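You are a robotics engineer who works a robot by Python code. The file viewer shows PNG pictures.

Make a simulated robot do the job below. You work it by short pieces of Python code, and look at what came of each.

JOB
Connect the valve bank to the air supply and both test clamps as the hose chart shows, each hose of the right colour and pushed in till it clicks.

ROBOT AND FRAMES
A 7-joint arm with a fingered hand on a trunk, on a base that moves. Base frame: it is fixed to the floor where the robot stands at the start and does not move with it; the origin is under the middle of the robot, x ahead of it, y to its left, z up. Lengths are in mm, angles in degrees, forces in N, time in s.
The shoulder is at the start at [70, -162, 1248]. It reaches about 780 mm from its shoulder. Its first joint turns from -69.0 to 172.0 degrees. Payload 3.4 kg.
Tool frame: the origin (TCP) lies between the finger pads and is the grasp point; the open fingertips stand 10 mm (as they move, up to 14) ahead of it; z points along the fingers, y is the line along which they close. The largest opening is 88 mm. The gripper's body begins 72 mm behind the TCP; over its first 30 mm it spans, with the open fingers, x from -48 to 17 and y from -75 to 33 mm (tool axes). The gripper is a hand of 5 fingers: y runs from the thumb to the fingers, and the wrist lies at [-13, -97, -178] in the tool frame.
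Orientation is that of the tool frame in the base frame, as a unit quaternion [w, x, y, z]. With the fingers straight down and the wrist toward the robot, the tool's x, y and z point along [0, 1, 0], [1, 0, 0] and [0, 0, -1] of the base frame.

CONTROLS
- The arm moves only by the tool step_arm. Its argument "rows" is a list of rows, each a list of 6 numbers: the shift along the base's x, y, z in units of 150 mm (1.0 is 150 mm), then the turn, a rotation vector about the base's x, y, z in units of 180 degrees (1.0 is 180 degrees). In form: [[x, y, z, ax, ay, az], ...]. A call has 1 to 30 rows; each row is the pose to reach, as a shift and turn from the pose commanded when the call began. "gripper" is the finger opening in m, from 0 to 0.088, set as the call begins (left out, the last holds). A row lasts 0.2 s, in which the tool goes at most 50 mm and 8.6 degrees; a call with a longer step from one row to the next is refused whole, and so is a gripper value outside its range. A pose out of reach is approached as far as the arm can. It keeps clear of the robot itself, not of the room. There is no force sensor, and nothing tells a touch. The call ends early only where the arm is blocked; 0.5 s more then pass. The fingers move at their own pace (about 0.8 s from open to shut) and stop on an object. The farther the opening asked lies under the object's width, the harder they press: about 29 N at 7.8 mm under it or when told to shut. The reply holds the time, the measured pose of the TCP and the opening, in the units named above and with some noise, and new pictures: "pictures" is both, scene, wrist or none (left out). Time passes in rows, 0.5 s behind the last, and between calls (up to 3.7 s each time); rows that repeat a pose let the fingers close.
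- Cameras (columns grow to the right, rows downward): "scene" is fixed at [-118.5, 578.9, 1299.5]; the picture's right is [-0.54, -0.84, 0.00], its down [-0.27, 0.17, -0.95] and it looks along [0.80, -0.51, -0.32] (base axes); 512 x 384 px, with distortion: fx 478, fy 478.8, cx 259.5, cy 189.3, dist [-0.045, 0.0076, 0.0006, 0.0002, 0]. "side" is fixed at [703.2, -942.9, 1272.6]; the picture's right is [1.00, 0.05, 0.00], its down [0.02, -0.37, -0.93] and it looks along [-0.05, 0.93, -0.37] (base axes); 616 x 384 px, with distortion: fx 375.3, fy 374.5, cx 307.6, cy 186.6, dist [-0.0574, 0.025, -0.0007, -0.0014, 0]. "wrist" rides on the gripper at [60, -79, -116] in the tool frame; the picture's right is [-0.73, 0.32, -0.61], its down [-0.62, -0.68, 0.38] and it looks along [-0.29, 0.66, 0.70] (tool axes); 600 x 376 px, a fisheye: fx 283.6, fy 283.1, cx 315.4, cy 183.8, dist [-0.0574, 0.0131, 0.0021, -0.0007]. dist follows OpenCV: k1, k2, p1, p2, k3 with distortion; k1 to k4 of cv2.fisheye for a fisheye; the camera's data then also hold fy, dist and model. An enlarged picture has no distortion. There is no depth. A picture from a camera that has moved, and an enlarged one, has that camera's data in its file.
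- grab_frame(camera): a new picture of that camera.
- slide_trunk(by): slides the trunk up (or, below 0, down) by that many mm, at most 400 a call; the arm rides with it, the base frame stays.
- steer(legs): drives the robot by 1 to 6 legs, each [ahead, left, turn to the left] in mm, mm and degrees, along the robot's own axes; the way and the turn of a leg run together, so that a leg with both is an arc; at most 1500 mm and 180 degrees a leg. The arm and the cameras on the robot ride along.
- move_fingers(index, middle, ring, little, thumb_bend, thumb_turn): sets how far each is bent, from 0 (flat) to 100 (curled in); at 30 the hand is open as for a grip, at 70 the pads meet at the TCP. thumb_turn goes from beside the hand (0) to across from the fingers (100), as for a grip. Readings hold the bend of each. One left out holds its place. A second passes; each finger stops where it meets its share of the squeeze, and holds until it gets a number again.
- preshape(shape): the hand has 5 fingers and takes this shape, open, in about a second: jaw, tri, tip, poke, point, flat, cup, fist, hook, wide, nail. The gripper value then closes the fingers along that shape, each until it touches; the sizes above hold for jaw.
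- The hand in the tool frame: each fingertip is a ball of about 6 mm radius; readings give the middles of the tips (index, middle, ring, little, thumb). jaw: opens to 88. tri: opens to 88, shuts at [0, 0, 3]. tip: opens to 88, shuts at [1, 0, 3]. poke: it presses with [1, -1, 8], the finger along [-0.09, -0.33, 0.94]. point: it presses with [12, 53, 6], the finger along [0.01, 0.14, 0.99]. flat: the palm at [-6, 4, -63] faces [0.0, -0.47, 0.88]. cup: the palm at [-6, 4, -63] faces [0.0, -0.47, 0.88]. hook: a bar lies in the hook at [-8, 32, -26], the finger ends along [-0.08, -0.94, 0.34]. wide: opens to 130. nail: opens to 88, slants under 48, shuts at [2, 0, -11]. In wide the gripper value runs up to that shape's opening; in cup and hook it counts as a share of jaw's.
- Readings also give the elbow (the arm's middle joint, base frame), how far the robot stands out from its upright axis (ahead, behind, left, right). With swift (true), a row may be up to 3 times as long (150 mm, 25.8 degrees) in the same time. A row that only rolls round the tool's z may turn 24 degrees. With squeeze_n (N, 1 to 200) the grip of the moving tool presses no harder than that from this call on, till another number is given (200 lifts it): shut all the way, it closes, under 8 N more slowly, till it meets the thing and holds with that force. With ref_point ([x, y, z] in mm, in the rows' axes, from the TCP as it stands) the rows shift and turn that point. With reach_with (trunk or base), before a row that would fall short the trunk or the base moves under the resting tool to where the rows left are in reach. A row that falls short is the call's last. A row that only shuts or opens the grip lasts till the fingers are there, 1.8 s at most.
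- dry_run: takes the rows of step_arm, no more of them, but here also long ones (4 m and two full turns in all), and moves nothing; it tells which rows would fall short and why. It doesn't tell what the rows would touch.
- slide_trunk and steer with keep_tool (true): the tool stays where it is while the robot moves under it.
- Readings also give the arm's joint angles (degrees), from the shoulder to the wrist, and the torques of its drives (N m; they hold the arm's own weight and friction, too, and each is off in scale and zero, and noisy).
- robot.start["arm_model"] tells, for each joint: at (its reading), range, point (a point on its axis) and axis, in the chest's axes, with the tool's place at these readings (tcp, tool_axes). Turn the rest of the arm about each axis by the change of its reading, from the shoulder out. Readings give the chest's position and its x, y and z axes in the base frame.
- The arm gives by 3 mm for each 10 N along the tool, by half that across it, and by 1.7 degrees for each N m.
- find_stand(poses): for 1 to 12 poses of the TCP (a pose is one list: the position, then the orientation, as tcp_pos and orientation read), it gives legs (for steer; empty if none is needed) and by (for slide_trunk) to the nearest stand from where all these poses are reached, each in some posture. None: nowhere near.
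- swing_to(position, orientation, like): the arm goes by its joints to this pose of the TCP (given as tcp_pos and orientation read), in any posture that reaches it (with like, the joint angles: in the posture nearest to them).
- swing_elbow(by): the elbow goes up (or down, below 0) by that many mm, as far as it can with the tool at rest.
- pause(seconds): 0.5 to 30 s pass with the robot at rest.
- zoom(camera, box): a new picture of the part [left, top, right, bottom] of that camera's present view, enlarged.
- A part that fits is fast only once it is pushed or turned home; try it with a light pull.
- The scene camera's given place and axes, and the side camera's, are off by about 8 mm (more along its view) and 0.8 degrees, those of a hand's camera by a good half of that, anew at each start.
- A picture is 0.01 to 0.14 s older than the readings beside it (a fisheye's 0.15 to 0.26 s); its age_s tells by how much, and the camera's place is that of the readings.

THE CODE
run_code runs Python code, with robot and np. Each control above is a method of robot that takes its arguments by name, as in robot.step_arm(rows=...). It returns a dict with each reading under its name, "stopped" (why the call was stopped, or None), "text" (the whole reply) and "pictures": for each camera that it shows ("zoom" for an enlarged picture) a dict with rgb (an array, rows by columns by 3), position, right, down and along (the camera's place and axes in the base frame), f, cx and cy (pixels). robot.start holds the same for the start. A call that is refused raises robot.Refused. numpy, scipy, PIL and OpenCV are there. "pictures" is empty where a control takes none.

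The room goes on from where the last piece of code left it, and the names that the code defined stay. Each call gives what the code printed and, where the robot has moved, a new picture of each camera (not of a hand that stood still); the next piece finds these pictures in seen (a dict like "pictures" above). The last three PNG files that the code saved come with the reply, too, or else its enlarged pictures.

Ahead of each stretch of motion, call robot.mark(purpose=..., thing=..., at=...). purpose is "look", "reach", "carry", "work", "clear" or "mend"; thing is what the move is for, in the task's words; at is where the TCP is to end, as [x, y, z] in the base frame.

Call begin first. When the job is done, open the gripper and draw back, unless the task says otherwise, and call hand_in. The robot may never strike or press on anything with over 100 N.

Request:
begin()

```text
The code runs in /workdir/runs/start0.
time_s: 0.0
tcp_pos: [231.2, 147.6, 1242.1]
orientation: [0.0, 0.707, 0.707, 0.001]
width: 87.5
shape: jaw
bend: [30.0, 30.0, 30.0, 30.0, 30.0, 97.0]
fingertips: [[4.9, 49.0, 2.7], [-9.5, 49.4, 4.0], [-23.3, 49.4, 0.0], [-36.5, 48.2, -16.1], [0.4, -50.1, 0.7]]
joint angles: [151.9, -6.9, -84.6, 117.1, -66.9, 80.8, -56.8]
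joint torques: [5.23, 5.11, 3.08, -2.8, -0.44, 0.12, 0.02]
elbow: [211.1, -95.4, 1517.1]
trunk travel left (down, up): [-734.0, 206.0]
robot x, y, heading: [2.5, 0.3, -0.3]
stands out: [294.0, 261.0, 261.0, 261.0]
chest position: [-0.3, 0.1, 1248.2]
chest axes: [[1.0, 0.0, -0.0001], [0.0, 1.0, 0.0004], [0.0001, -0.0004, 1.0]]
at 0 s; pictures: scene, wrist, side
```

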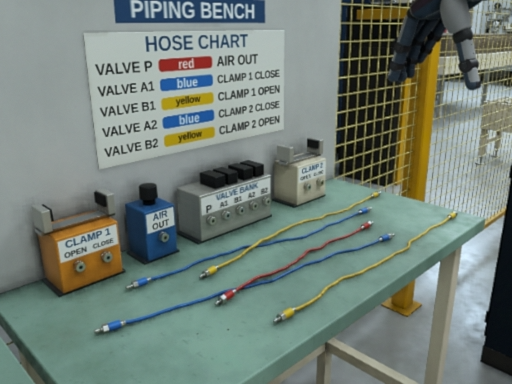

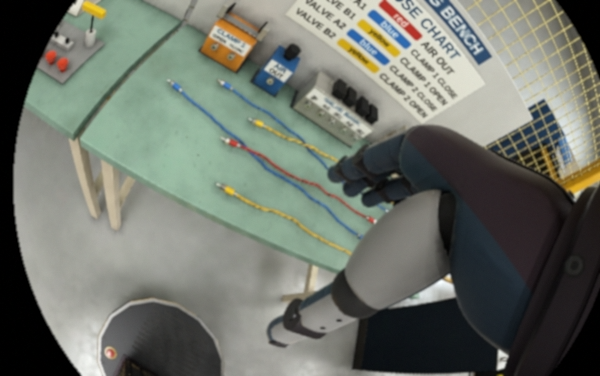

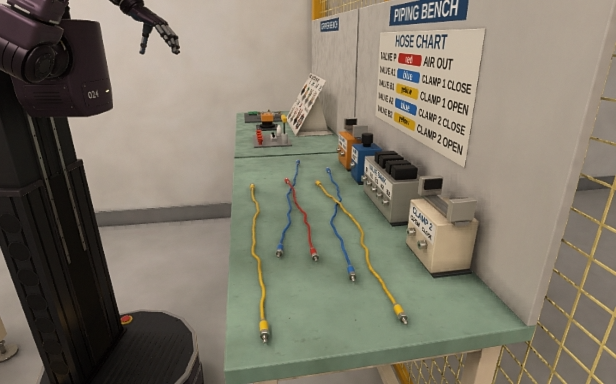

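```python
import json, os
from PIL import Image
print(robot.start.keys())
for k,v in robot.start.items():
    if k not in ('pictures','text'): print(k, v)
for c,p in robot.start['pictures'].items():
    print(c, {k:(v if k!='rgb' else v.shape) for k,v in p.items()})
z1=robot.zoom(camera='scene',box=[20,160,200,300])
z2=robot.zoom(camera='scene',box=[165,125,345,260])
z3=robot.zoom(camera='scene',box=[80,15,300,180])
for z in (z1,z2,z3):
    print({k:(v if k!='rgb' else v.shape) for k,v in z['pictures']['zoom'].items()})
print(z1['text'])
```

```text
dict_keys(['stopped', 'text', 'time_s', 'tcp_pos', 'orientation', 'width', 'shape', 'bend', 'fingertips', 'joint angles', 'joint torques', 'elbow', 'trunk travel left (down, up)', 'robot x, y, heading', 'stands out', 'chest position', 'chest axes', 'pictures', 'arm_model'])
stopped None
time_s 0.0
tcp_pos [231.2, 147.6, 1242.1]
orientation [0.0, 0.707, 0.707, 0.001]
width 87.5
shape jaw
bend [30.0, 30.0, 30.0, 30.0, 30.0, 97.0]
fingertips [[4.9, 49.0, 2.7], [-9.5, 49.4, 4.0], [-23.3, 49.4, 0.0], [-36.5, 48.2, -16.1], [0.4, -50.1, 0.7]]
joint angles [151.9, -6.9, -84.6, 117.1, -66.9, 80.8, -56.8]
joint torques [5.23, 5.11, 3.08, -2.8, -0.44, 0.12, 0.02]
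elbow [211.1, -95.4, 1517.1]
trunk travel left (down, up) [-734.0, 206.0]
robot x, y, heading [2.5, 0.3, -0.3]
stands out [294.0, 261.0, 261.0, 261.0]
chest position [-0.3, 0.1, 1248.2]
chest axes [[1.0, 0.0, -0.0001], [0.0, 1.0, 0.0004], [0.0001, -0.0004, 1.0]]
arm_model {'at': [151.86, -6.85, -84.64, 117.08, -66.93, 80.79, -56.8], 'range': [[-66.0, 170.0], [-23.0, 147.0], [-147.0, 147.0], [2.0, 144.0], [-164.0, 164.0], [-81.0, 81.0], [-172.0, 172.0]], 'point': [[69.9, -94.7, 0.0], [69.9, -161.2, 0.1], [113.3, -150.1, 81.2], [210.7, -96.1, 268.8], [192.6, -11.2, 252.4], [132.9, 135.4, 172.0], [166.0, 135.4, 128.1]], 'axis': [[0.0, -1.0, 0.0004], [0.8818, -0.0002, -0.4716], [0.4683, 0.1197, 0.8754], [-0.8727, -0.0926, 0.4794], [-0.3364, 0.8257, -0.4528], [-0.6676, -0.5483, -0.5037], [0.6017, 0.0011, -0.7987]], 'slides': [False, False, False, False, False, False, False], 'tcp': [229.8, 148.2, -5.8], 'tool_axes': [[-0.0013, 1.0, 0.0004], [1.0, 0.0013, -0.0001], [-0.0001, 0.0004, -1.0]]}
scene {'position': array([-118.5,  578.9, 1299.5]), 'right': array([-0.5366, -0.8439,  0.    ]), 'down': array([-0.2685,  0.1707, -0.948 ]), 'along': array([ 0.8   , -0.5087, -0.3182]), 'f': 478.0, 'cx': 259.5, 'cy': 189.3, 'fy': 478.8, 'dist': array([-0.045 ,  0.0076,  0.0006,  0.0002,  0.    ]), 'model': 'radial', 'age_s': 0.054, 'rgb': (384, 512, 3)}
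wrist {'position': array([ 152.3,  205.9, 1360. ]), 'right': array([ 0.3244, -0.7262,  0.6062]), 'down': array([-0.68  , -0.6245, -0.3842]), 'along': array([ 0.6575, -0.2875, -0.6964]), 'f': 283.6, 'cx': 315.4, 'cy': 183.8, 'fy': 283.1, 'dist': array([-0.0574,  0.0131,  0.0021, -0.0007]), 'model': 'fisheye', 'age_s': 0.201, 'rgb': (376, 600, 3)}
side {'position': array([ 703.2, -942.9, 1272.6]), 'right': array([0.9985, 0.0542, 0.    ]), 'down': array([ 0.0201, -0.3706, -0.9286]), 'along': array([-0.0503,  0.9272, -0.3712]), 'f': 375.3, 'cx': 307.6, 'cy': 186.6, 'fy': 374.5, 'dist': array([-0.0574,  0.025 , -0.0007, -0.0014,  0.    ]), 'model': 'radial', 'age_s': 0.037, 'rgb': (384, 616, 3)}
{'position': array([-118.5,  578.9, 1299.5]), 'right': array([-0.5366, -0.8439,  0.    ]), 'down': array([-0.2685,  0.1707, -0.948 ]), 'along': array([ 0.8   , -0.5087, -0.3182]), 'f': 1296.5, 'cx': 665.8, 'cy': 80.4, 'age_s': 0.054, 'rgb': (384, 512, 3)}
{'position': array([-118.5,  578.9, 1299.5]), 'right': array([-0.5366, -0.8439,  0.    ]), 'down': array([-0.2685,  0.1707, -0.948 ]), 'along': array([ 0.8   , -0.5087, -0.3182]), 'f': 1355.8, 'cx': 268.8, 'cy': 182.8, 'age_s': 0.054, 'rgb': (384, 512, 3)}
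{'position': array([-118.5,  578.9, 1299.5]), 'right': array([-0.5366, -0.8439,  0.    ]), 'down': array([-0.2685,  0.1707, -0.948 ]), 'along': array([ 0.8   , -0.5087, -0.3182]), 'f': 1098.5, 'cx': 418.0, 'cy': 405.2, 'age_s': 0.054, 'rgb': (384, 512, 3)}
2.71 times; it has an f, cx and cy of its own
at 0 s; pictures: 002_zoom.png, 003_zoom.png, 004_zoom.png
```

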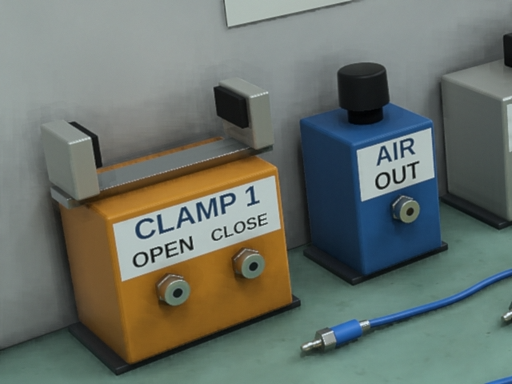

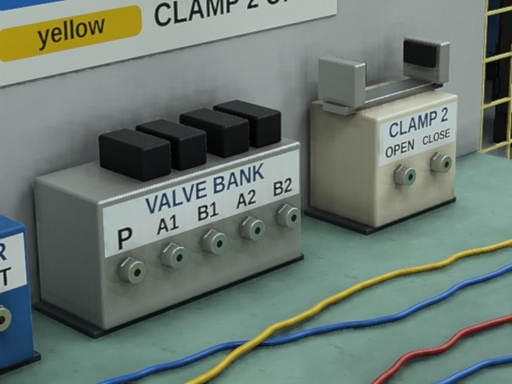

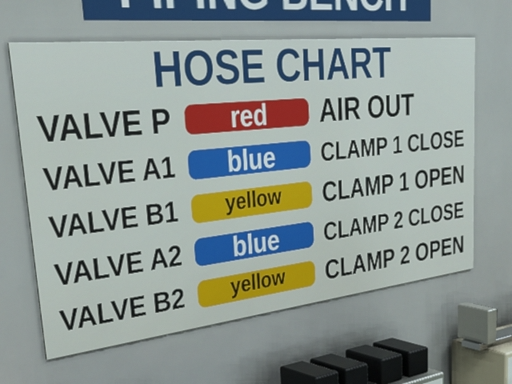

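```python
import cv2
from scipy.spatial.transform import Rotation as R
Z={}
def zm(name,cam,box,scale=2):
    z=robot.zoom(camera=cam,box=box)['pictures']['zoom']
    Z[name]=z
    return z
def save(p,fn,scale=2,grid=False):
    im=p['rgb'] if isinstance(p,dict) else p
    im=cv2.resize(im,None,fx=scale,fy=scale,interpolation=cv2.INTER_CUBIC)
    Image.fromarray(im).save(fn)
def ray(p,u,v):
    m=p.get('model')
    f=p['f']; fy=p.get('fy',f)
    K=np.array([[f,0,p['cx']],[0,fy,p['cy']],[0,0,1.]])
    pt=np.array([[[u,v]]],float)
    if m=='fisheye':
        x,y=cv2.fisheye.undistortPoints(pt,K,np.array(p['dist'],float))[0,0]
    elif m=='radial':
        x,y=cv2.undistortPoints(pt,K,np.array(p['dist'],float))[0,0]
    else:
        x,y=(u-p['cx'])/f,(v-p['cy'])/fy
    d=x*np.array(p['right'])+y*np.array(p['down'])+np.array(p['along'])
    return np.array(p['position'],float),d/np.linalg.norm(d)
def proj(p,X):
    X=np.atleast_2d(np.array(X,float))-np.array(p['position'])
    c=np.stack([X@np.array(p['right']),X@np.array(p['down']),X@np.array(p['along'])],1)
    m=p.get('model'); f=p['f']; fy=p.get('fy',f)
    K=np.array([[f,0,p['cx']],[0,fy,p['cy']],[0,0,1.]])
    if m=='fisheye':
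        uv=cv2.fisheye.projectPoints(c[None],np.zeros(3),np.zeros(3),K,np.array(p['dist'],float))[0][0]
    elif m=='radial':
        uv=cv2.projectPoints(c,np.zeros(3),np.zeros(3),K,np.array(p['dist'],float))[0][:,0]
    else:
        uv=np.stack([f*c[:,0]/c[:,2]+p['cx'],fy*c[:,1]/c[:,2]+p['cy']],1)
    return uv
def tri(rays):
    A=np.zeros((3,3));b=np.zeros(3)
    for o,d in rays:
        M=np.eye(3)-np.outer(d,d);A+=M;b+=M@o
    X=np.linalg.solve(A,b)
    return X,[float(np.linalg.norm(np.cross(X-o,d))) for o,d in rays]
def onplane(r,ax,val):
    o,d=r; t=(val-o[ax])/d[ax]; return o+t*d
np.set_printoptions(precision=2,suppress=True,linewidth=160)
save(zm('s_valve','side',[330,115,432,225]),'a.png')
save(zm('s_cl2','side',[390,170,492,280]),'b.png')
save(zm('s_far','side',[240,150,342,214]),'c.png')
for k in Z: print(k,Z[k]['rgb'].shape,Z[k]['f'])
```

```text
s_valve (385, 616, 3) 1299.7
s_cl2 (385, 616, 3) 1288.7
s_far (385, 616, 3) 2246.2
at 0 s; pictures: a.png, b.png, c.png
```

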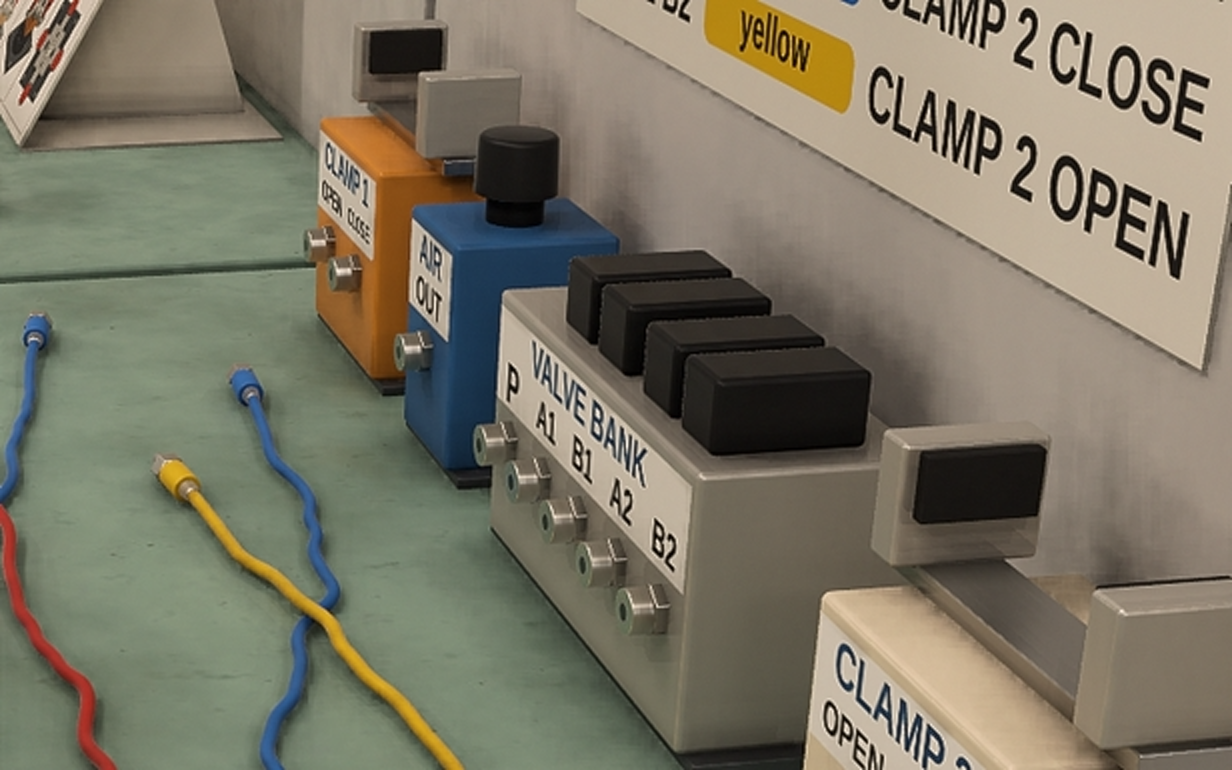

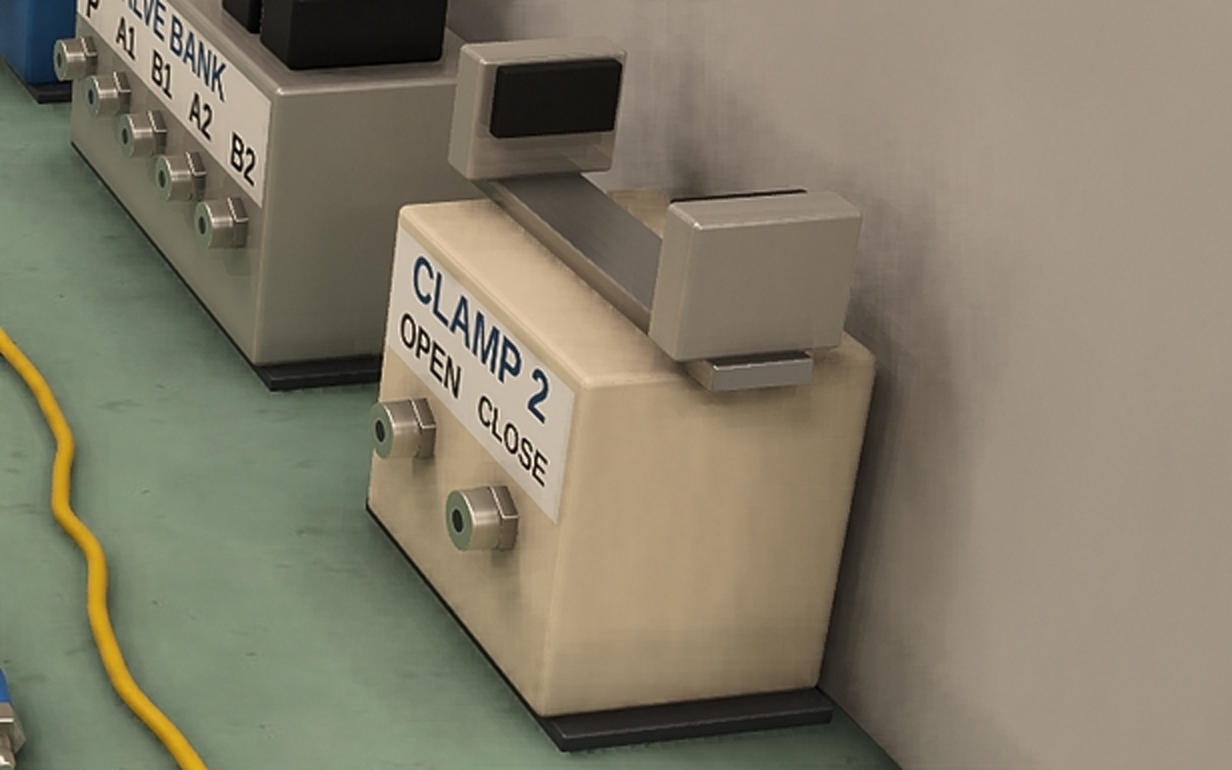

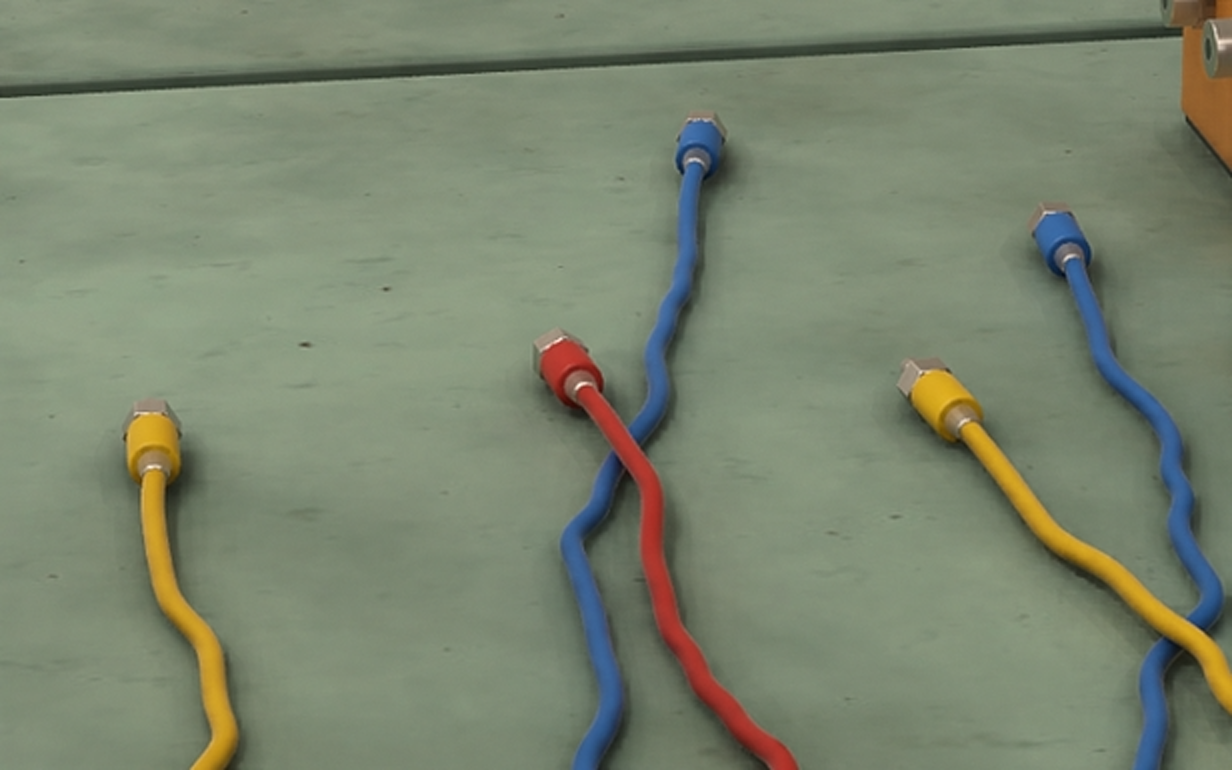

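```python
save(zm('s_near1','side',[262,230,372,296]),'a.png')
save(zm('s_near2','side',[245,285,425,360]),'b.png')
save(zm('c_right','scene',[345,180,465,260]),'c.png')
```

```text
at 0 s; pictures: a.png, b.png, c.png
```

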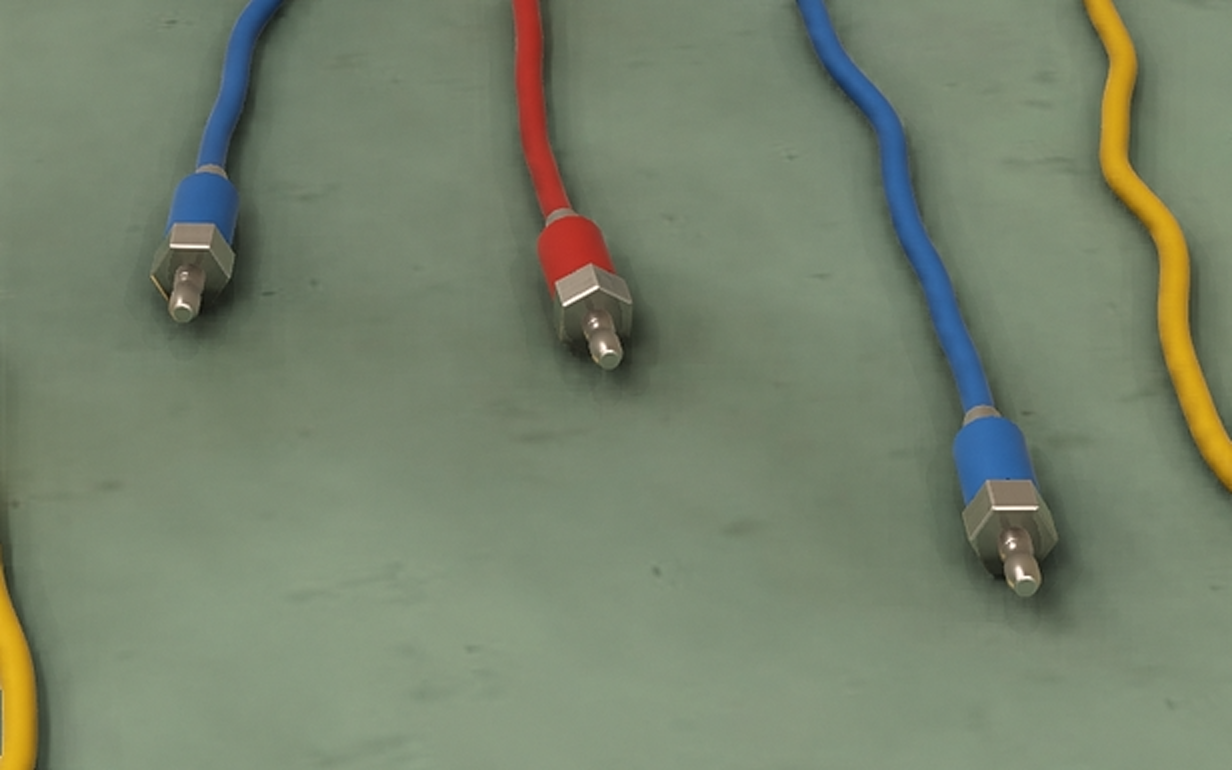

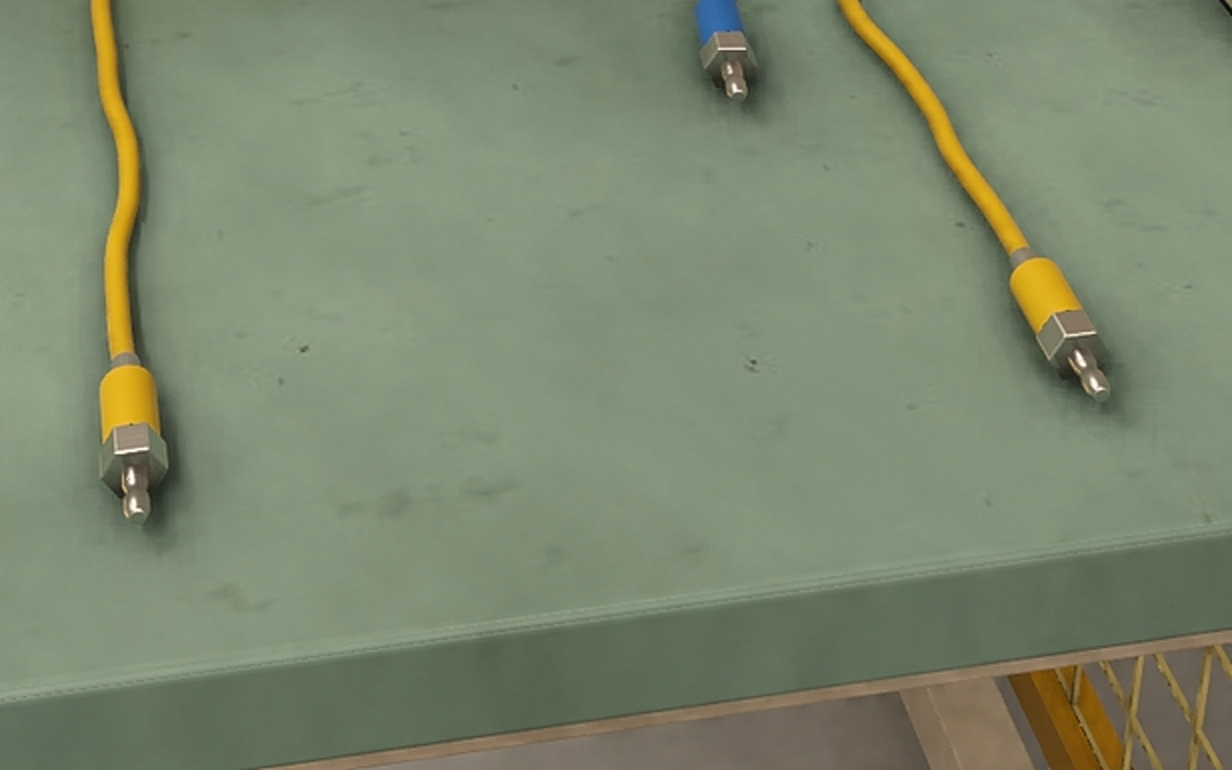

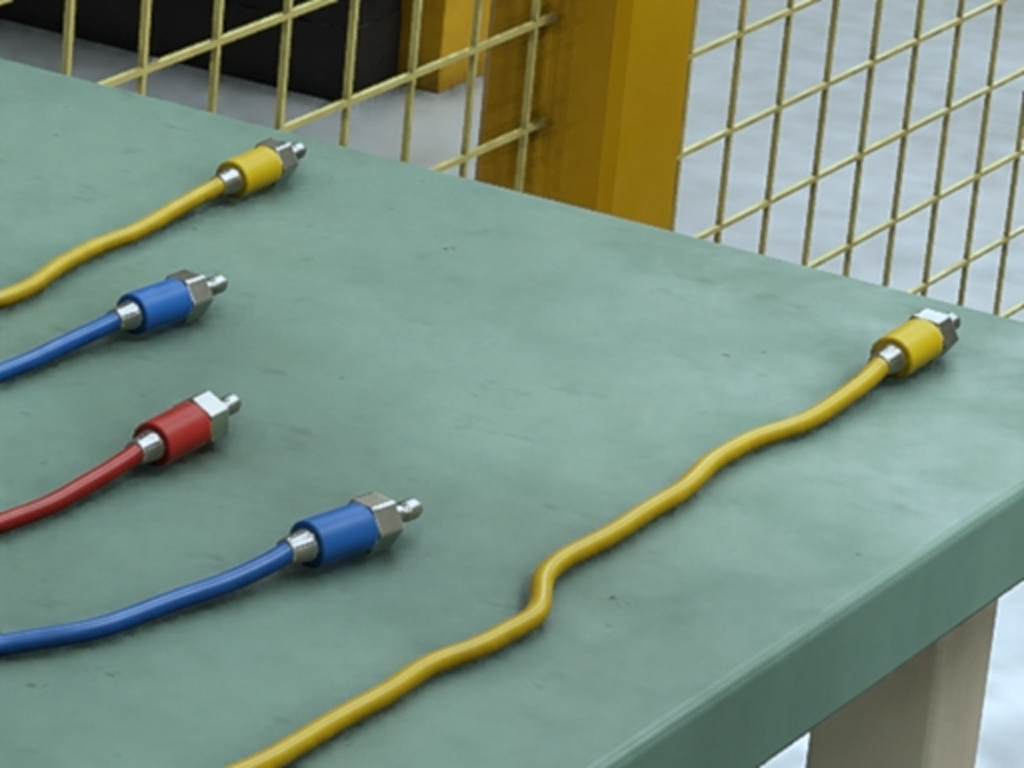

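```python
save(zm('c_left1','scene',[85,260,205,345]),'a.png')
save(zm('c_left2','scene',[190,255,310,335]),'b.png')
save(zm('c_valve','scene',[195,175,285,240]),'c.png')
```

```text
at 0 s; pictures: a.png, b.png, c.png
```

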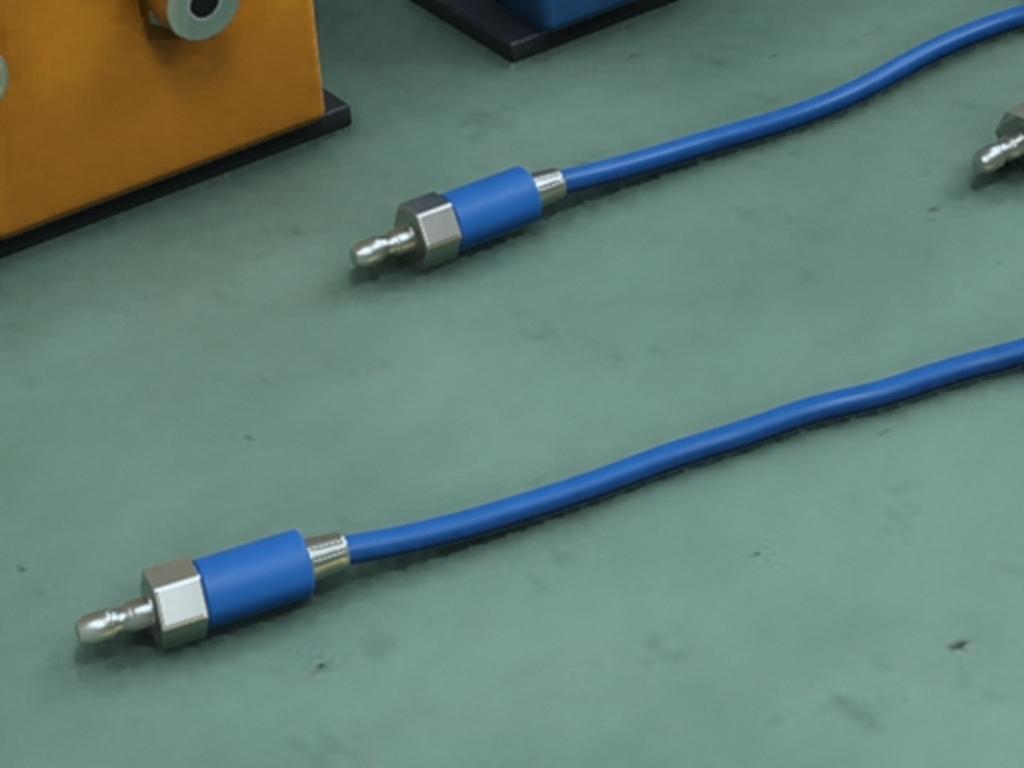

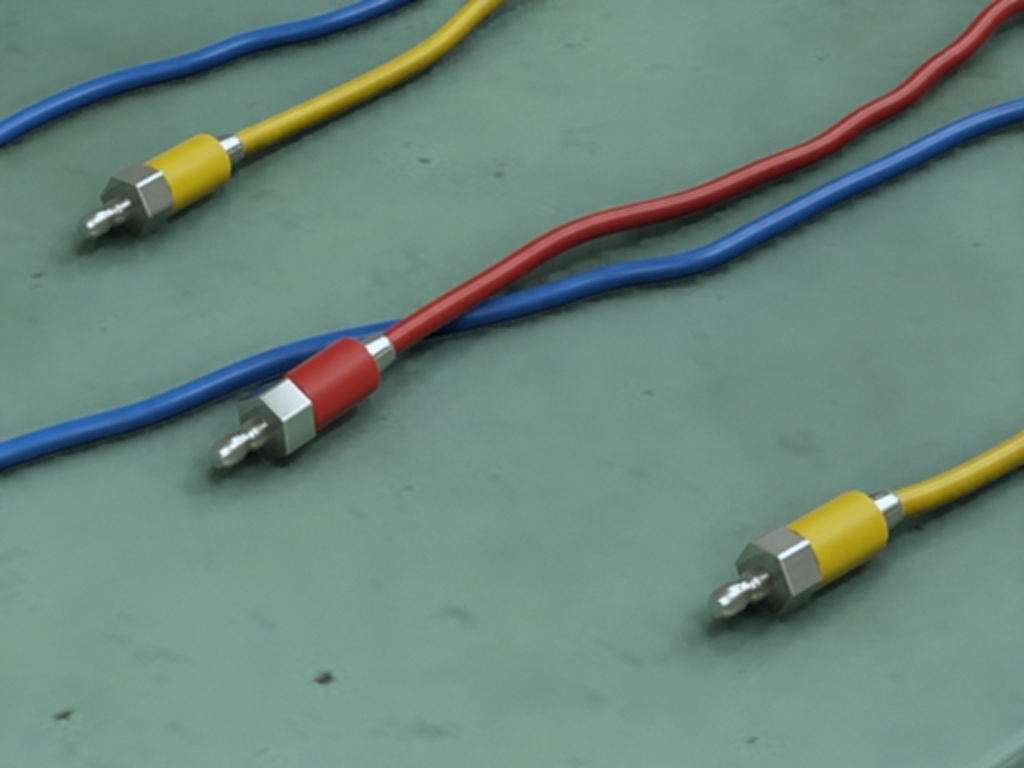

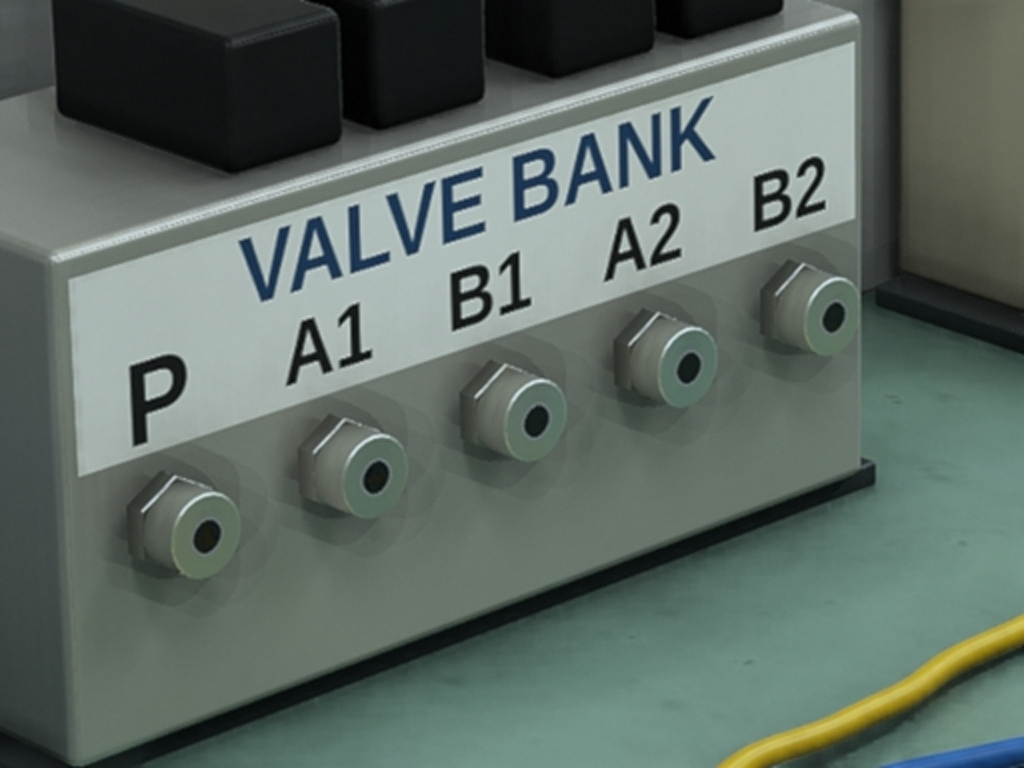

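```python
save(zm('c_cl1','scene',[40,225,130,295]),'a.png')
save(zm('c_air','scene',[115,195,205,265]),'b.png')
save(zm('c_cl2','scene',[260,145,346,210]),'c.png')
```

```text
at 0 s; pictures: a.png, b.png, c.png
```

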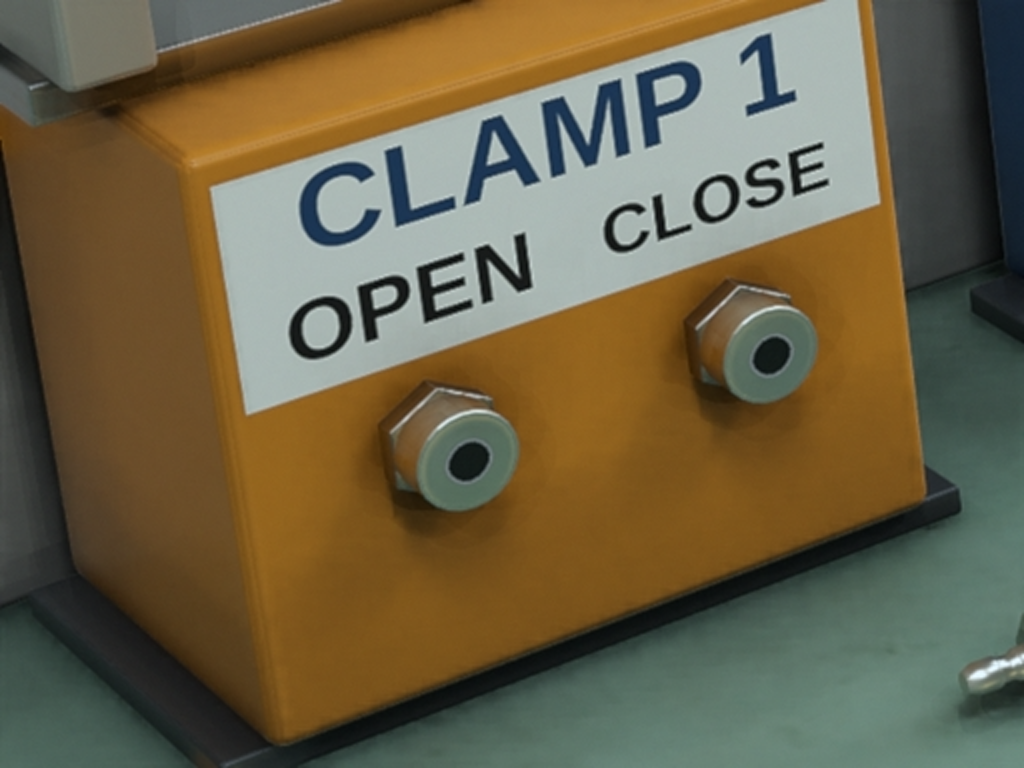

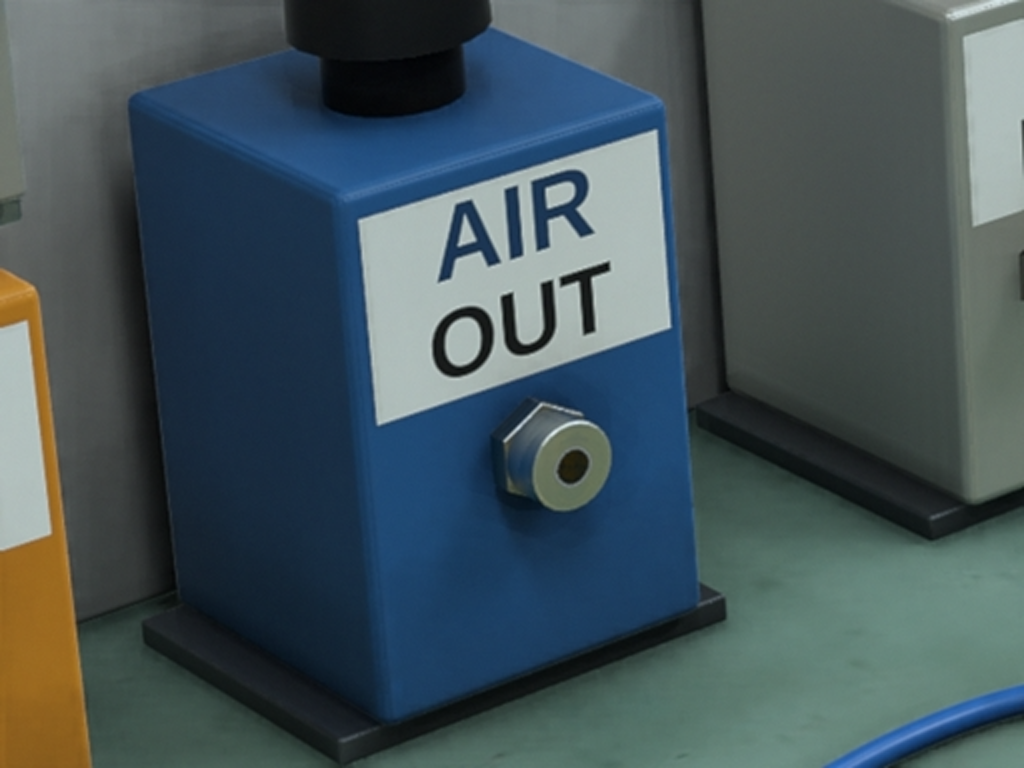

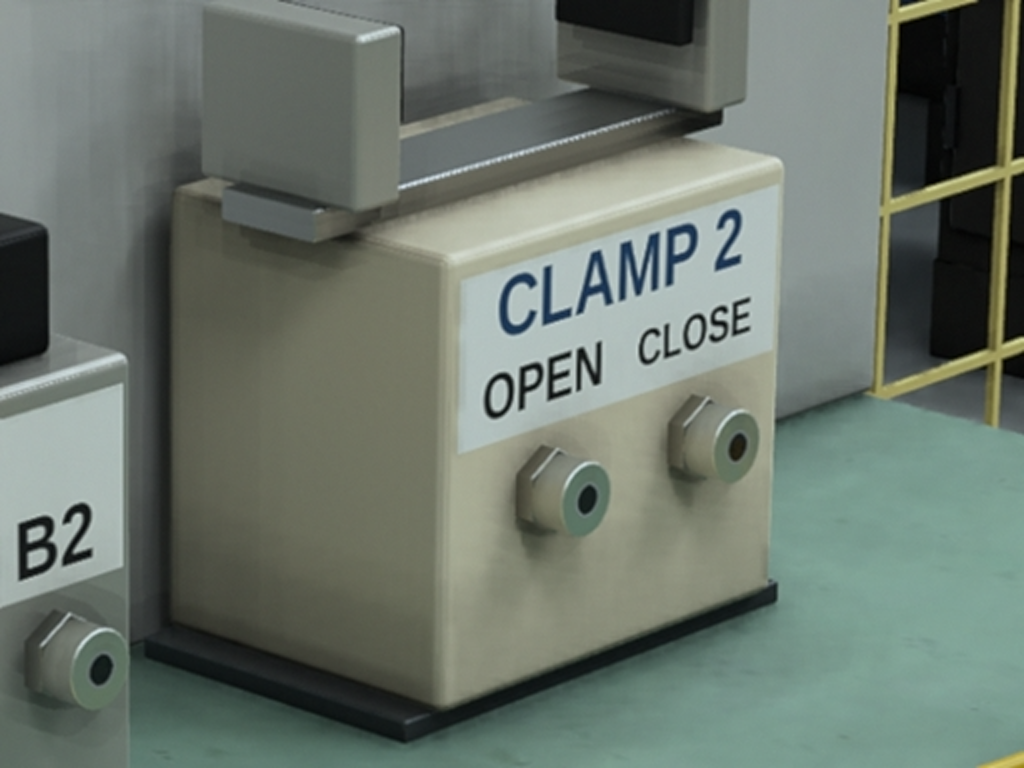

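```python
save(zm('s_p1','side',[322,128,424,192]),'a.png')
save(zm('s_p2','side',[345,165,447,229]),'b.png')
save(zm('s_p3','side',[385,212,487,276]),'c.png')
```

```text
at 0 s; pictures: a.png, b.png, c.png
```

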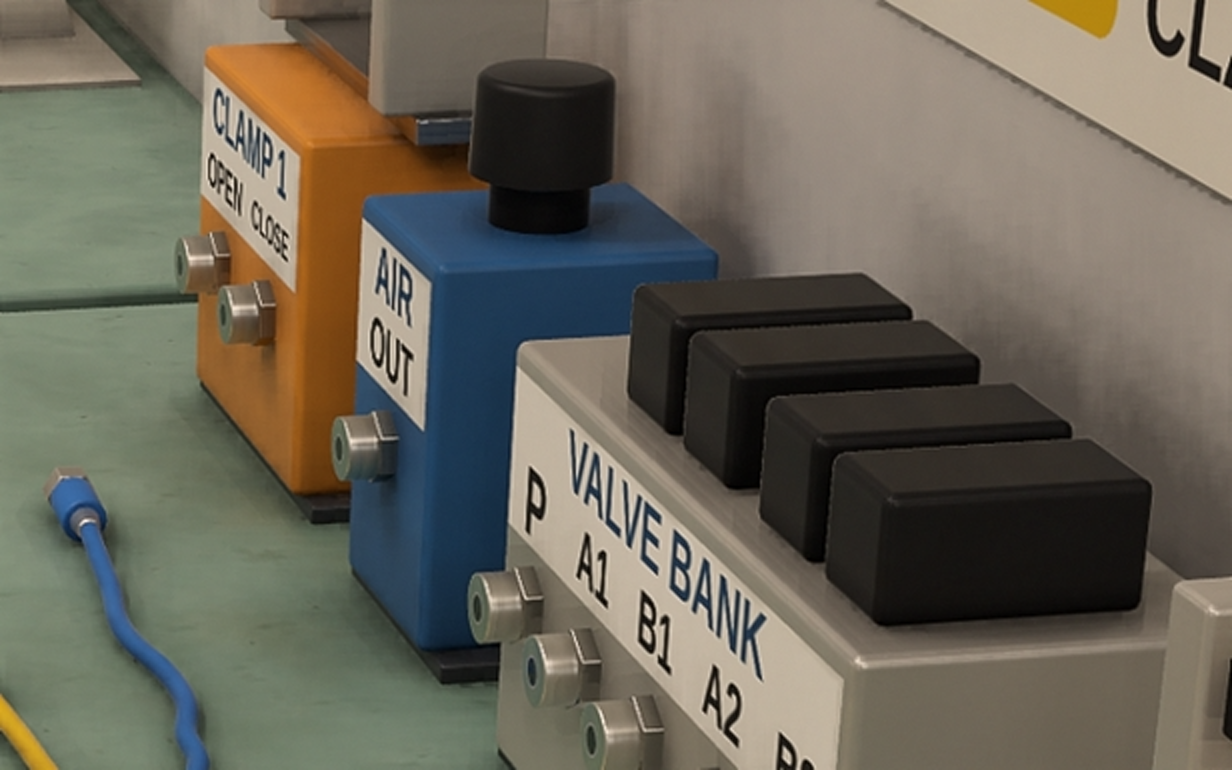

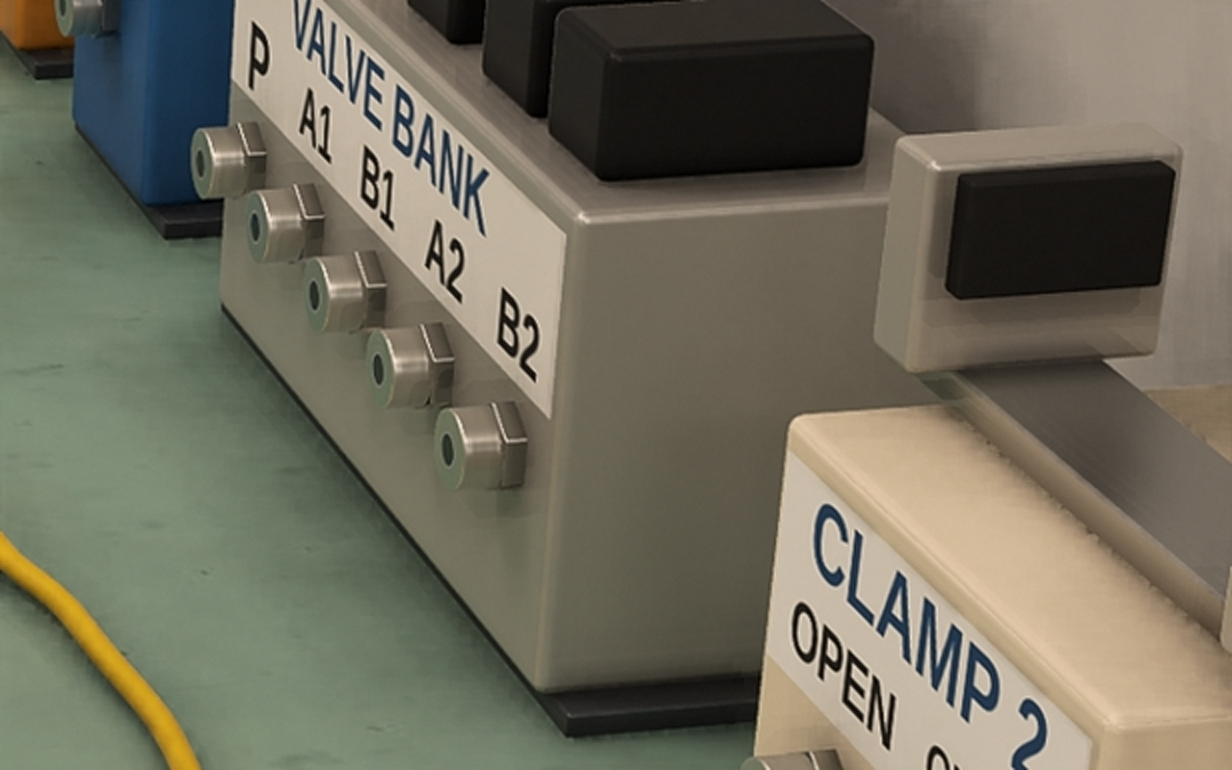

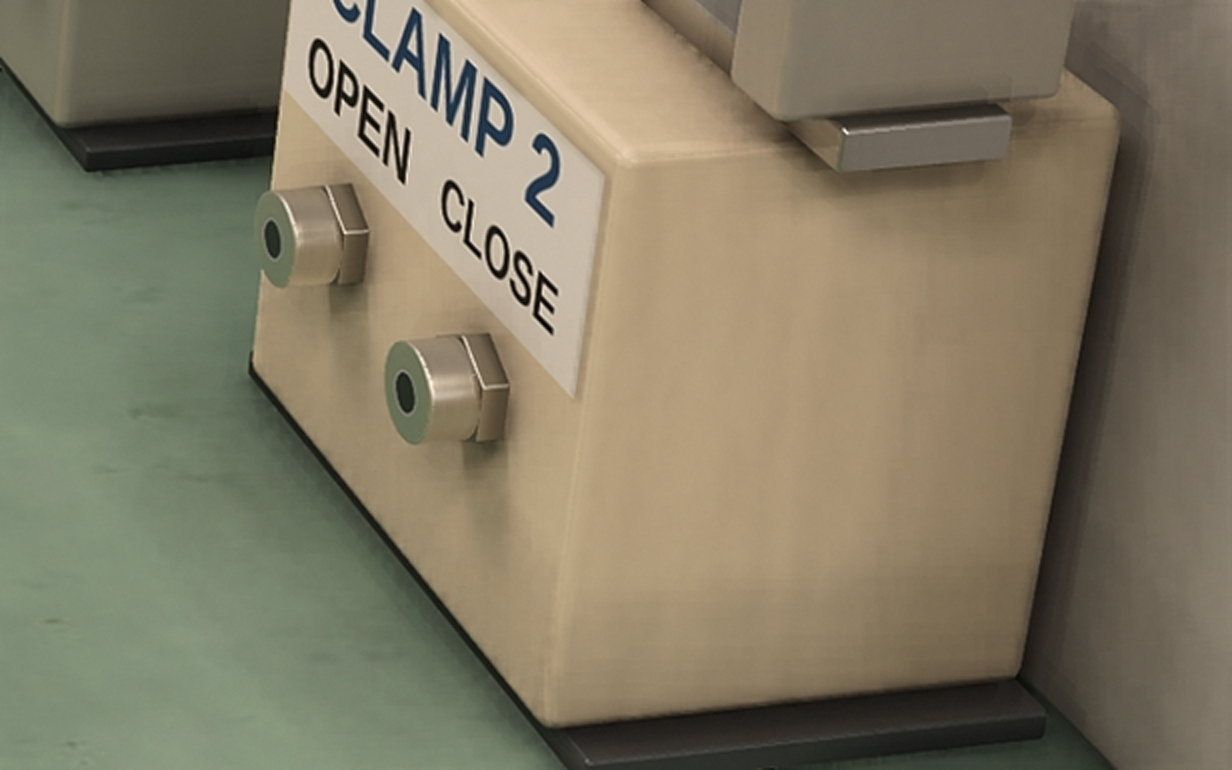

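```python
from scipy.optimize import least_squares
def h(U,V,s=2): return ((U+.5)/s-.5,(V+.5)/s-.5)
obs={
'C1O':[('c_cl1',468,461),('s_p1',182,266)],
'C1C':[('c_cl1',771,354),('s_p1',225,316)],
'AIR':[('c_air',572,466),('s_p1',339,448)],
'P':[('c_valve',206,536),('s_p2',200,163)],
'A1':[('c_valve',376,477),('s_p2',254,227)],
'B1':[('c_valve',536,421),('s_p2',314,295)],
'A2':[('c_valve',688,368),('s_p2',379,369)],
'B2':[('c_valve',833,317),('s_p2',448,449)],
'C2O':[('c_cl2',587,498),('s_p3',273,239)],
'C2C':[('c_cl2',737,447),('s_p3',405,392)],
'c1TL':[('c_cl1',210,187),('s_p1',205,68)],
'c1BR':[('c_cl1',880,204),('s_p1',295,293)],
'c1BL':[('c_cl1',247,415),('s_p1',201,192)],
'aTL':[('c_air',358,219),('s_p1',363,218)],
'aTR':[('c_air',657,129),('s_p1',431,283)],
'aBR':[('c_air',671,328),('s_p1',425,432)],
'aBL':[('c_air',378,426),('s_p1',357,363)],
'vTL':[('c_valve',69,279),('s_p1',517,366)],
'vTR':[('c_valve',854,41),('s_p2',566,236)],
'vBR':[('c_valve',855,218),('s_p2',551,419)],
'vBL':[('c_valve',80,477),('s_p2',231,79)],
'c2TL':[('c_cl2',461,280),('s_p2',789,451)],
'c2TR':[('c_cl2',779,184),('s_p3',605,177)],
'c2BR':[('c_cl2',774,350),('s_p3',574,400)],
'c2BL':[('c_cl2',458,454),('s_p3',283,89)],
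'Y1Rt':[('c_right',958,321),('s_near2',137,517)],
'BaRt':[('c_right',418,508),('s_near1',183,314)],
'RRt':[('c_right',237,402),('s_near1',609,361)],
'BbRt':[('c_right',224,283),('s_near1',1025,588)],
'Y2Rt':[('c_right',302,149),('s_near2',1101,394)],
'sp1':[('c_left2',323,678),('s_far',305,344)],
'sp2':[('c_left1',958,645),('s_far',386,289)],
'sp3':[('c_right',612,598),('s_near1',110,486)],
'sp4':[('c_right',726,355),('s_near2',304,349)],
'sp5':[('c_right',447,248),('s_near2',752,365)],
}
for k,o in obs.items():
    X,e=tri([ray(Z[n],*h(u,v)) for n,u,v in o]); print(k,X,np.round(e,1))
```

```text
C1O [740.08 432.93 874.86] [0.4 0.4]
C1C [752.19 377.38 875.26] [0.4 0.4]
AIR [780.08 246.91 876.34] [0.1 0.1]
P [807.92 118.02 877.16] [0.4 0.4]
A1 [817.35  73.25 877.45] [0.5 0.5]
B1 [827.09  28.7  877.84] [0.7 0.7]
A2 [836.83 -15.88 878.17] [0.9 0.9]
B2 [846.25 -60.43 878.67] [1.1 1.1]
C2O [ 880.09 -220.69  880.56] [1.5 1.5]
C2C [ 891.58 -275.63  881.01] [1.9 1.9]
c1TL [746.69 466.24 931.75] [1.1 1.1]
c1BR [771.73 350.4  890.67] [0.1 0.1]
c1BL [746.36 465.99 890.18] [0.4 0.4]
aTL [786.59 283.22 933.17] [0.6 0.6]
aTR [800.86 216.72 933.69] [0.3 0.3]
aBR [801.07 216.48 891.35] [0.2 0.2]
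aBL [786.64 282.65 890.46] [0.4 0.4]
vTL [817.1  141.73 934.15] [0.2 0.2]
vTR [864.27 -78.15 935.81] [0.3 0.3]
vBR [864.18 -78.23 893.95] [1.1 1.1]
vBL [817.   141.29 891.79] [0.2 0.2]
c2TL [ 887.45 -187.78  936.86] [0.6 0.6]
c2TR [ 911.5  -302.93  938.18] [1.1 1.1]
c2BR [ 911.28 -302.92  896.3 ] [1.9 1.9]
c2BL [ 887.13 -187.65  895.02] [1.2 1.2]
Y1Rt [ 607.78 -508.25  835.28] [7.1 7.1]
BaRt [ 599.82 -259.28  832.19] [4.1 4.1]
RRt [ 682.8  -272.11  832.97] [3.6 3.6]
BbRt [ 756.68 -340.5   834.14] [3.6 3.6]
Y2Rt [ 835.83 -457.45  836.53] [4.1 4.1]
sp1 [491.17 255.19 819.27] [0.4 0.4]
sp2 [507.75 303.82 819.01] [0.2 0.2]
sp3 [ 578.12 -299.57  811.02] [18.5 18.5]
sp4 [ 640.55 -441.7   826.71] [5.6 5.6]
sp5 [ 753.7  -441.7   827.45] [4.4 4.4]
at 0 s; pictures: none, as the robot has not moved
```

```python
del obs['sp3']
save(zm('c_hand0','scene',[380,10,500,100]),'a.png')
save(zm('s_hand0','side',[105,0,207,64]),'b.png')
save(zm('w0','wrist',[150,0,400,215]),'c.png')
st=robot.start
def Rq(q): return R.from_quat([q[1],q[2],q[3],q[0]])
T=Rq(st['orientation']); tips=np.array(st['tcp_pos'])+T.apply(np.array(st['fingertips']))
print(tips)
print(proj(Z['c_hand0'],tips)*2+.5); print(proj(Z['s_hand0'],tips)*2+.5)
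print({k:(v if k!='rgb' else v.shape) for k,v in Z['w0'].items()})
```

```text
[[ 280.2   152.5  1239.48]
 [ 280.61  138.11 1238.16]
 [ 280.6   124.3  1242.14]
 [ 279.38  111.08 1258.22]
 [ 181.1   148.   1241.33]]
[[ 38.29 632.85]
 [107.29 636.17]
 [177.17 602.35]
 [258.   483.98]
 [679.85 690.04]]
[[893.98 616.77]
 [873.94 624.48]
 [849.72 608.61]
 [813.73 536.99]
 [487.97 608.59]]
{'position': array([ 152.3,  205.9, 1360. ]), 'right': array([ 0.32, -0.73,  0.61]), 'down': array([-0.68, -0.62, -0.38]), 'along': array([ 0.66, -0.29, -0.7 ]), 'f': 487.7, 'cx': 416.1, 'cy': 500.3, 'age_s': 0.201, 'rgb': (600, 600, 3)}
at 0 s; pictures: a.png, b.png, c.png
```

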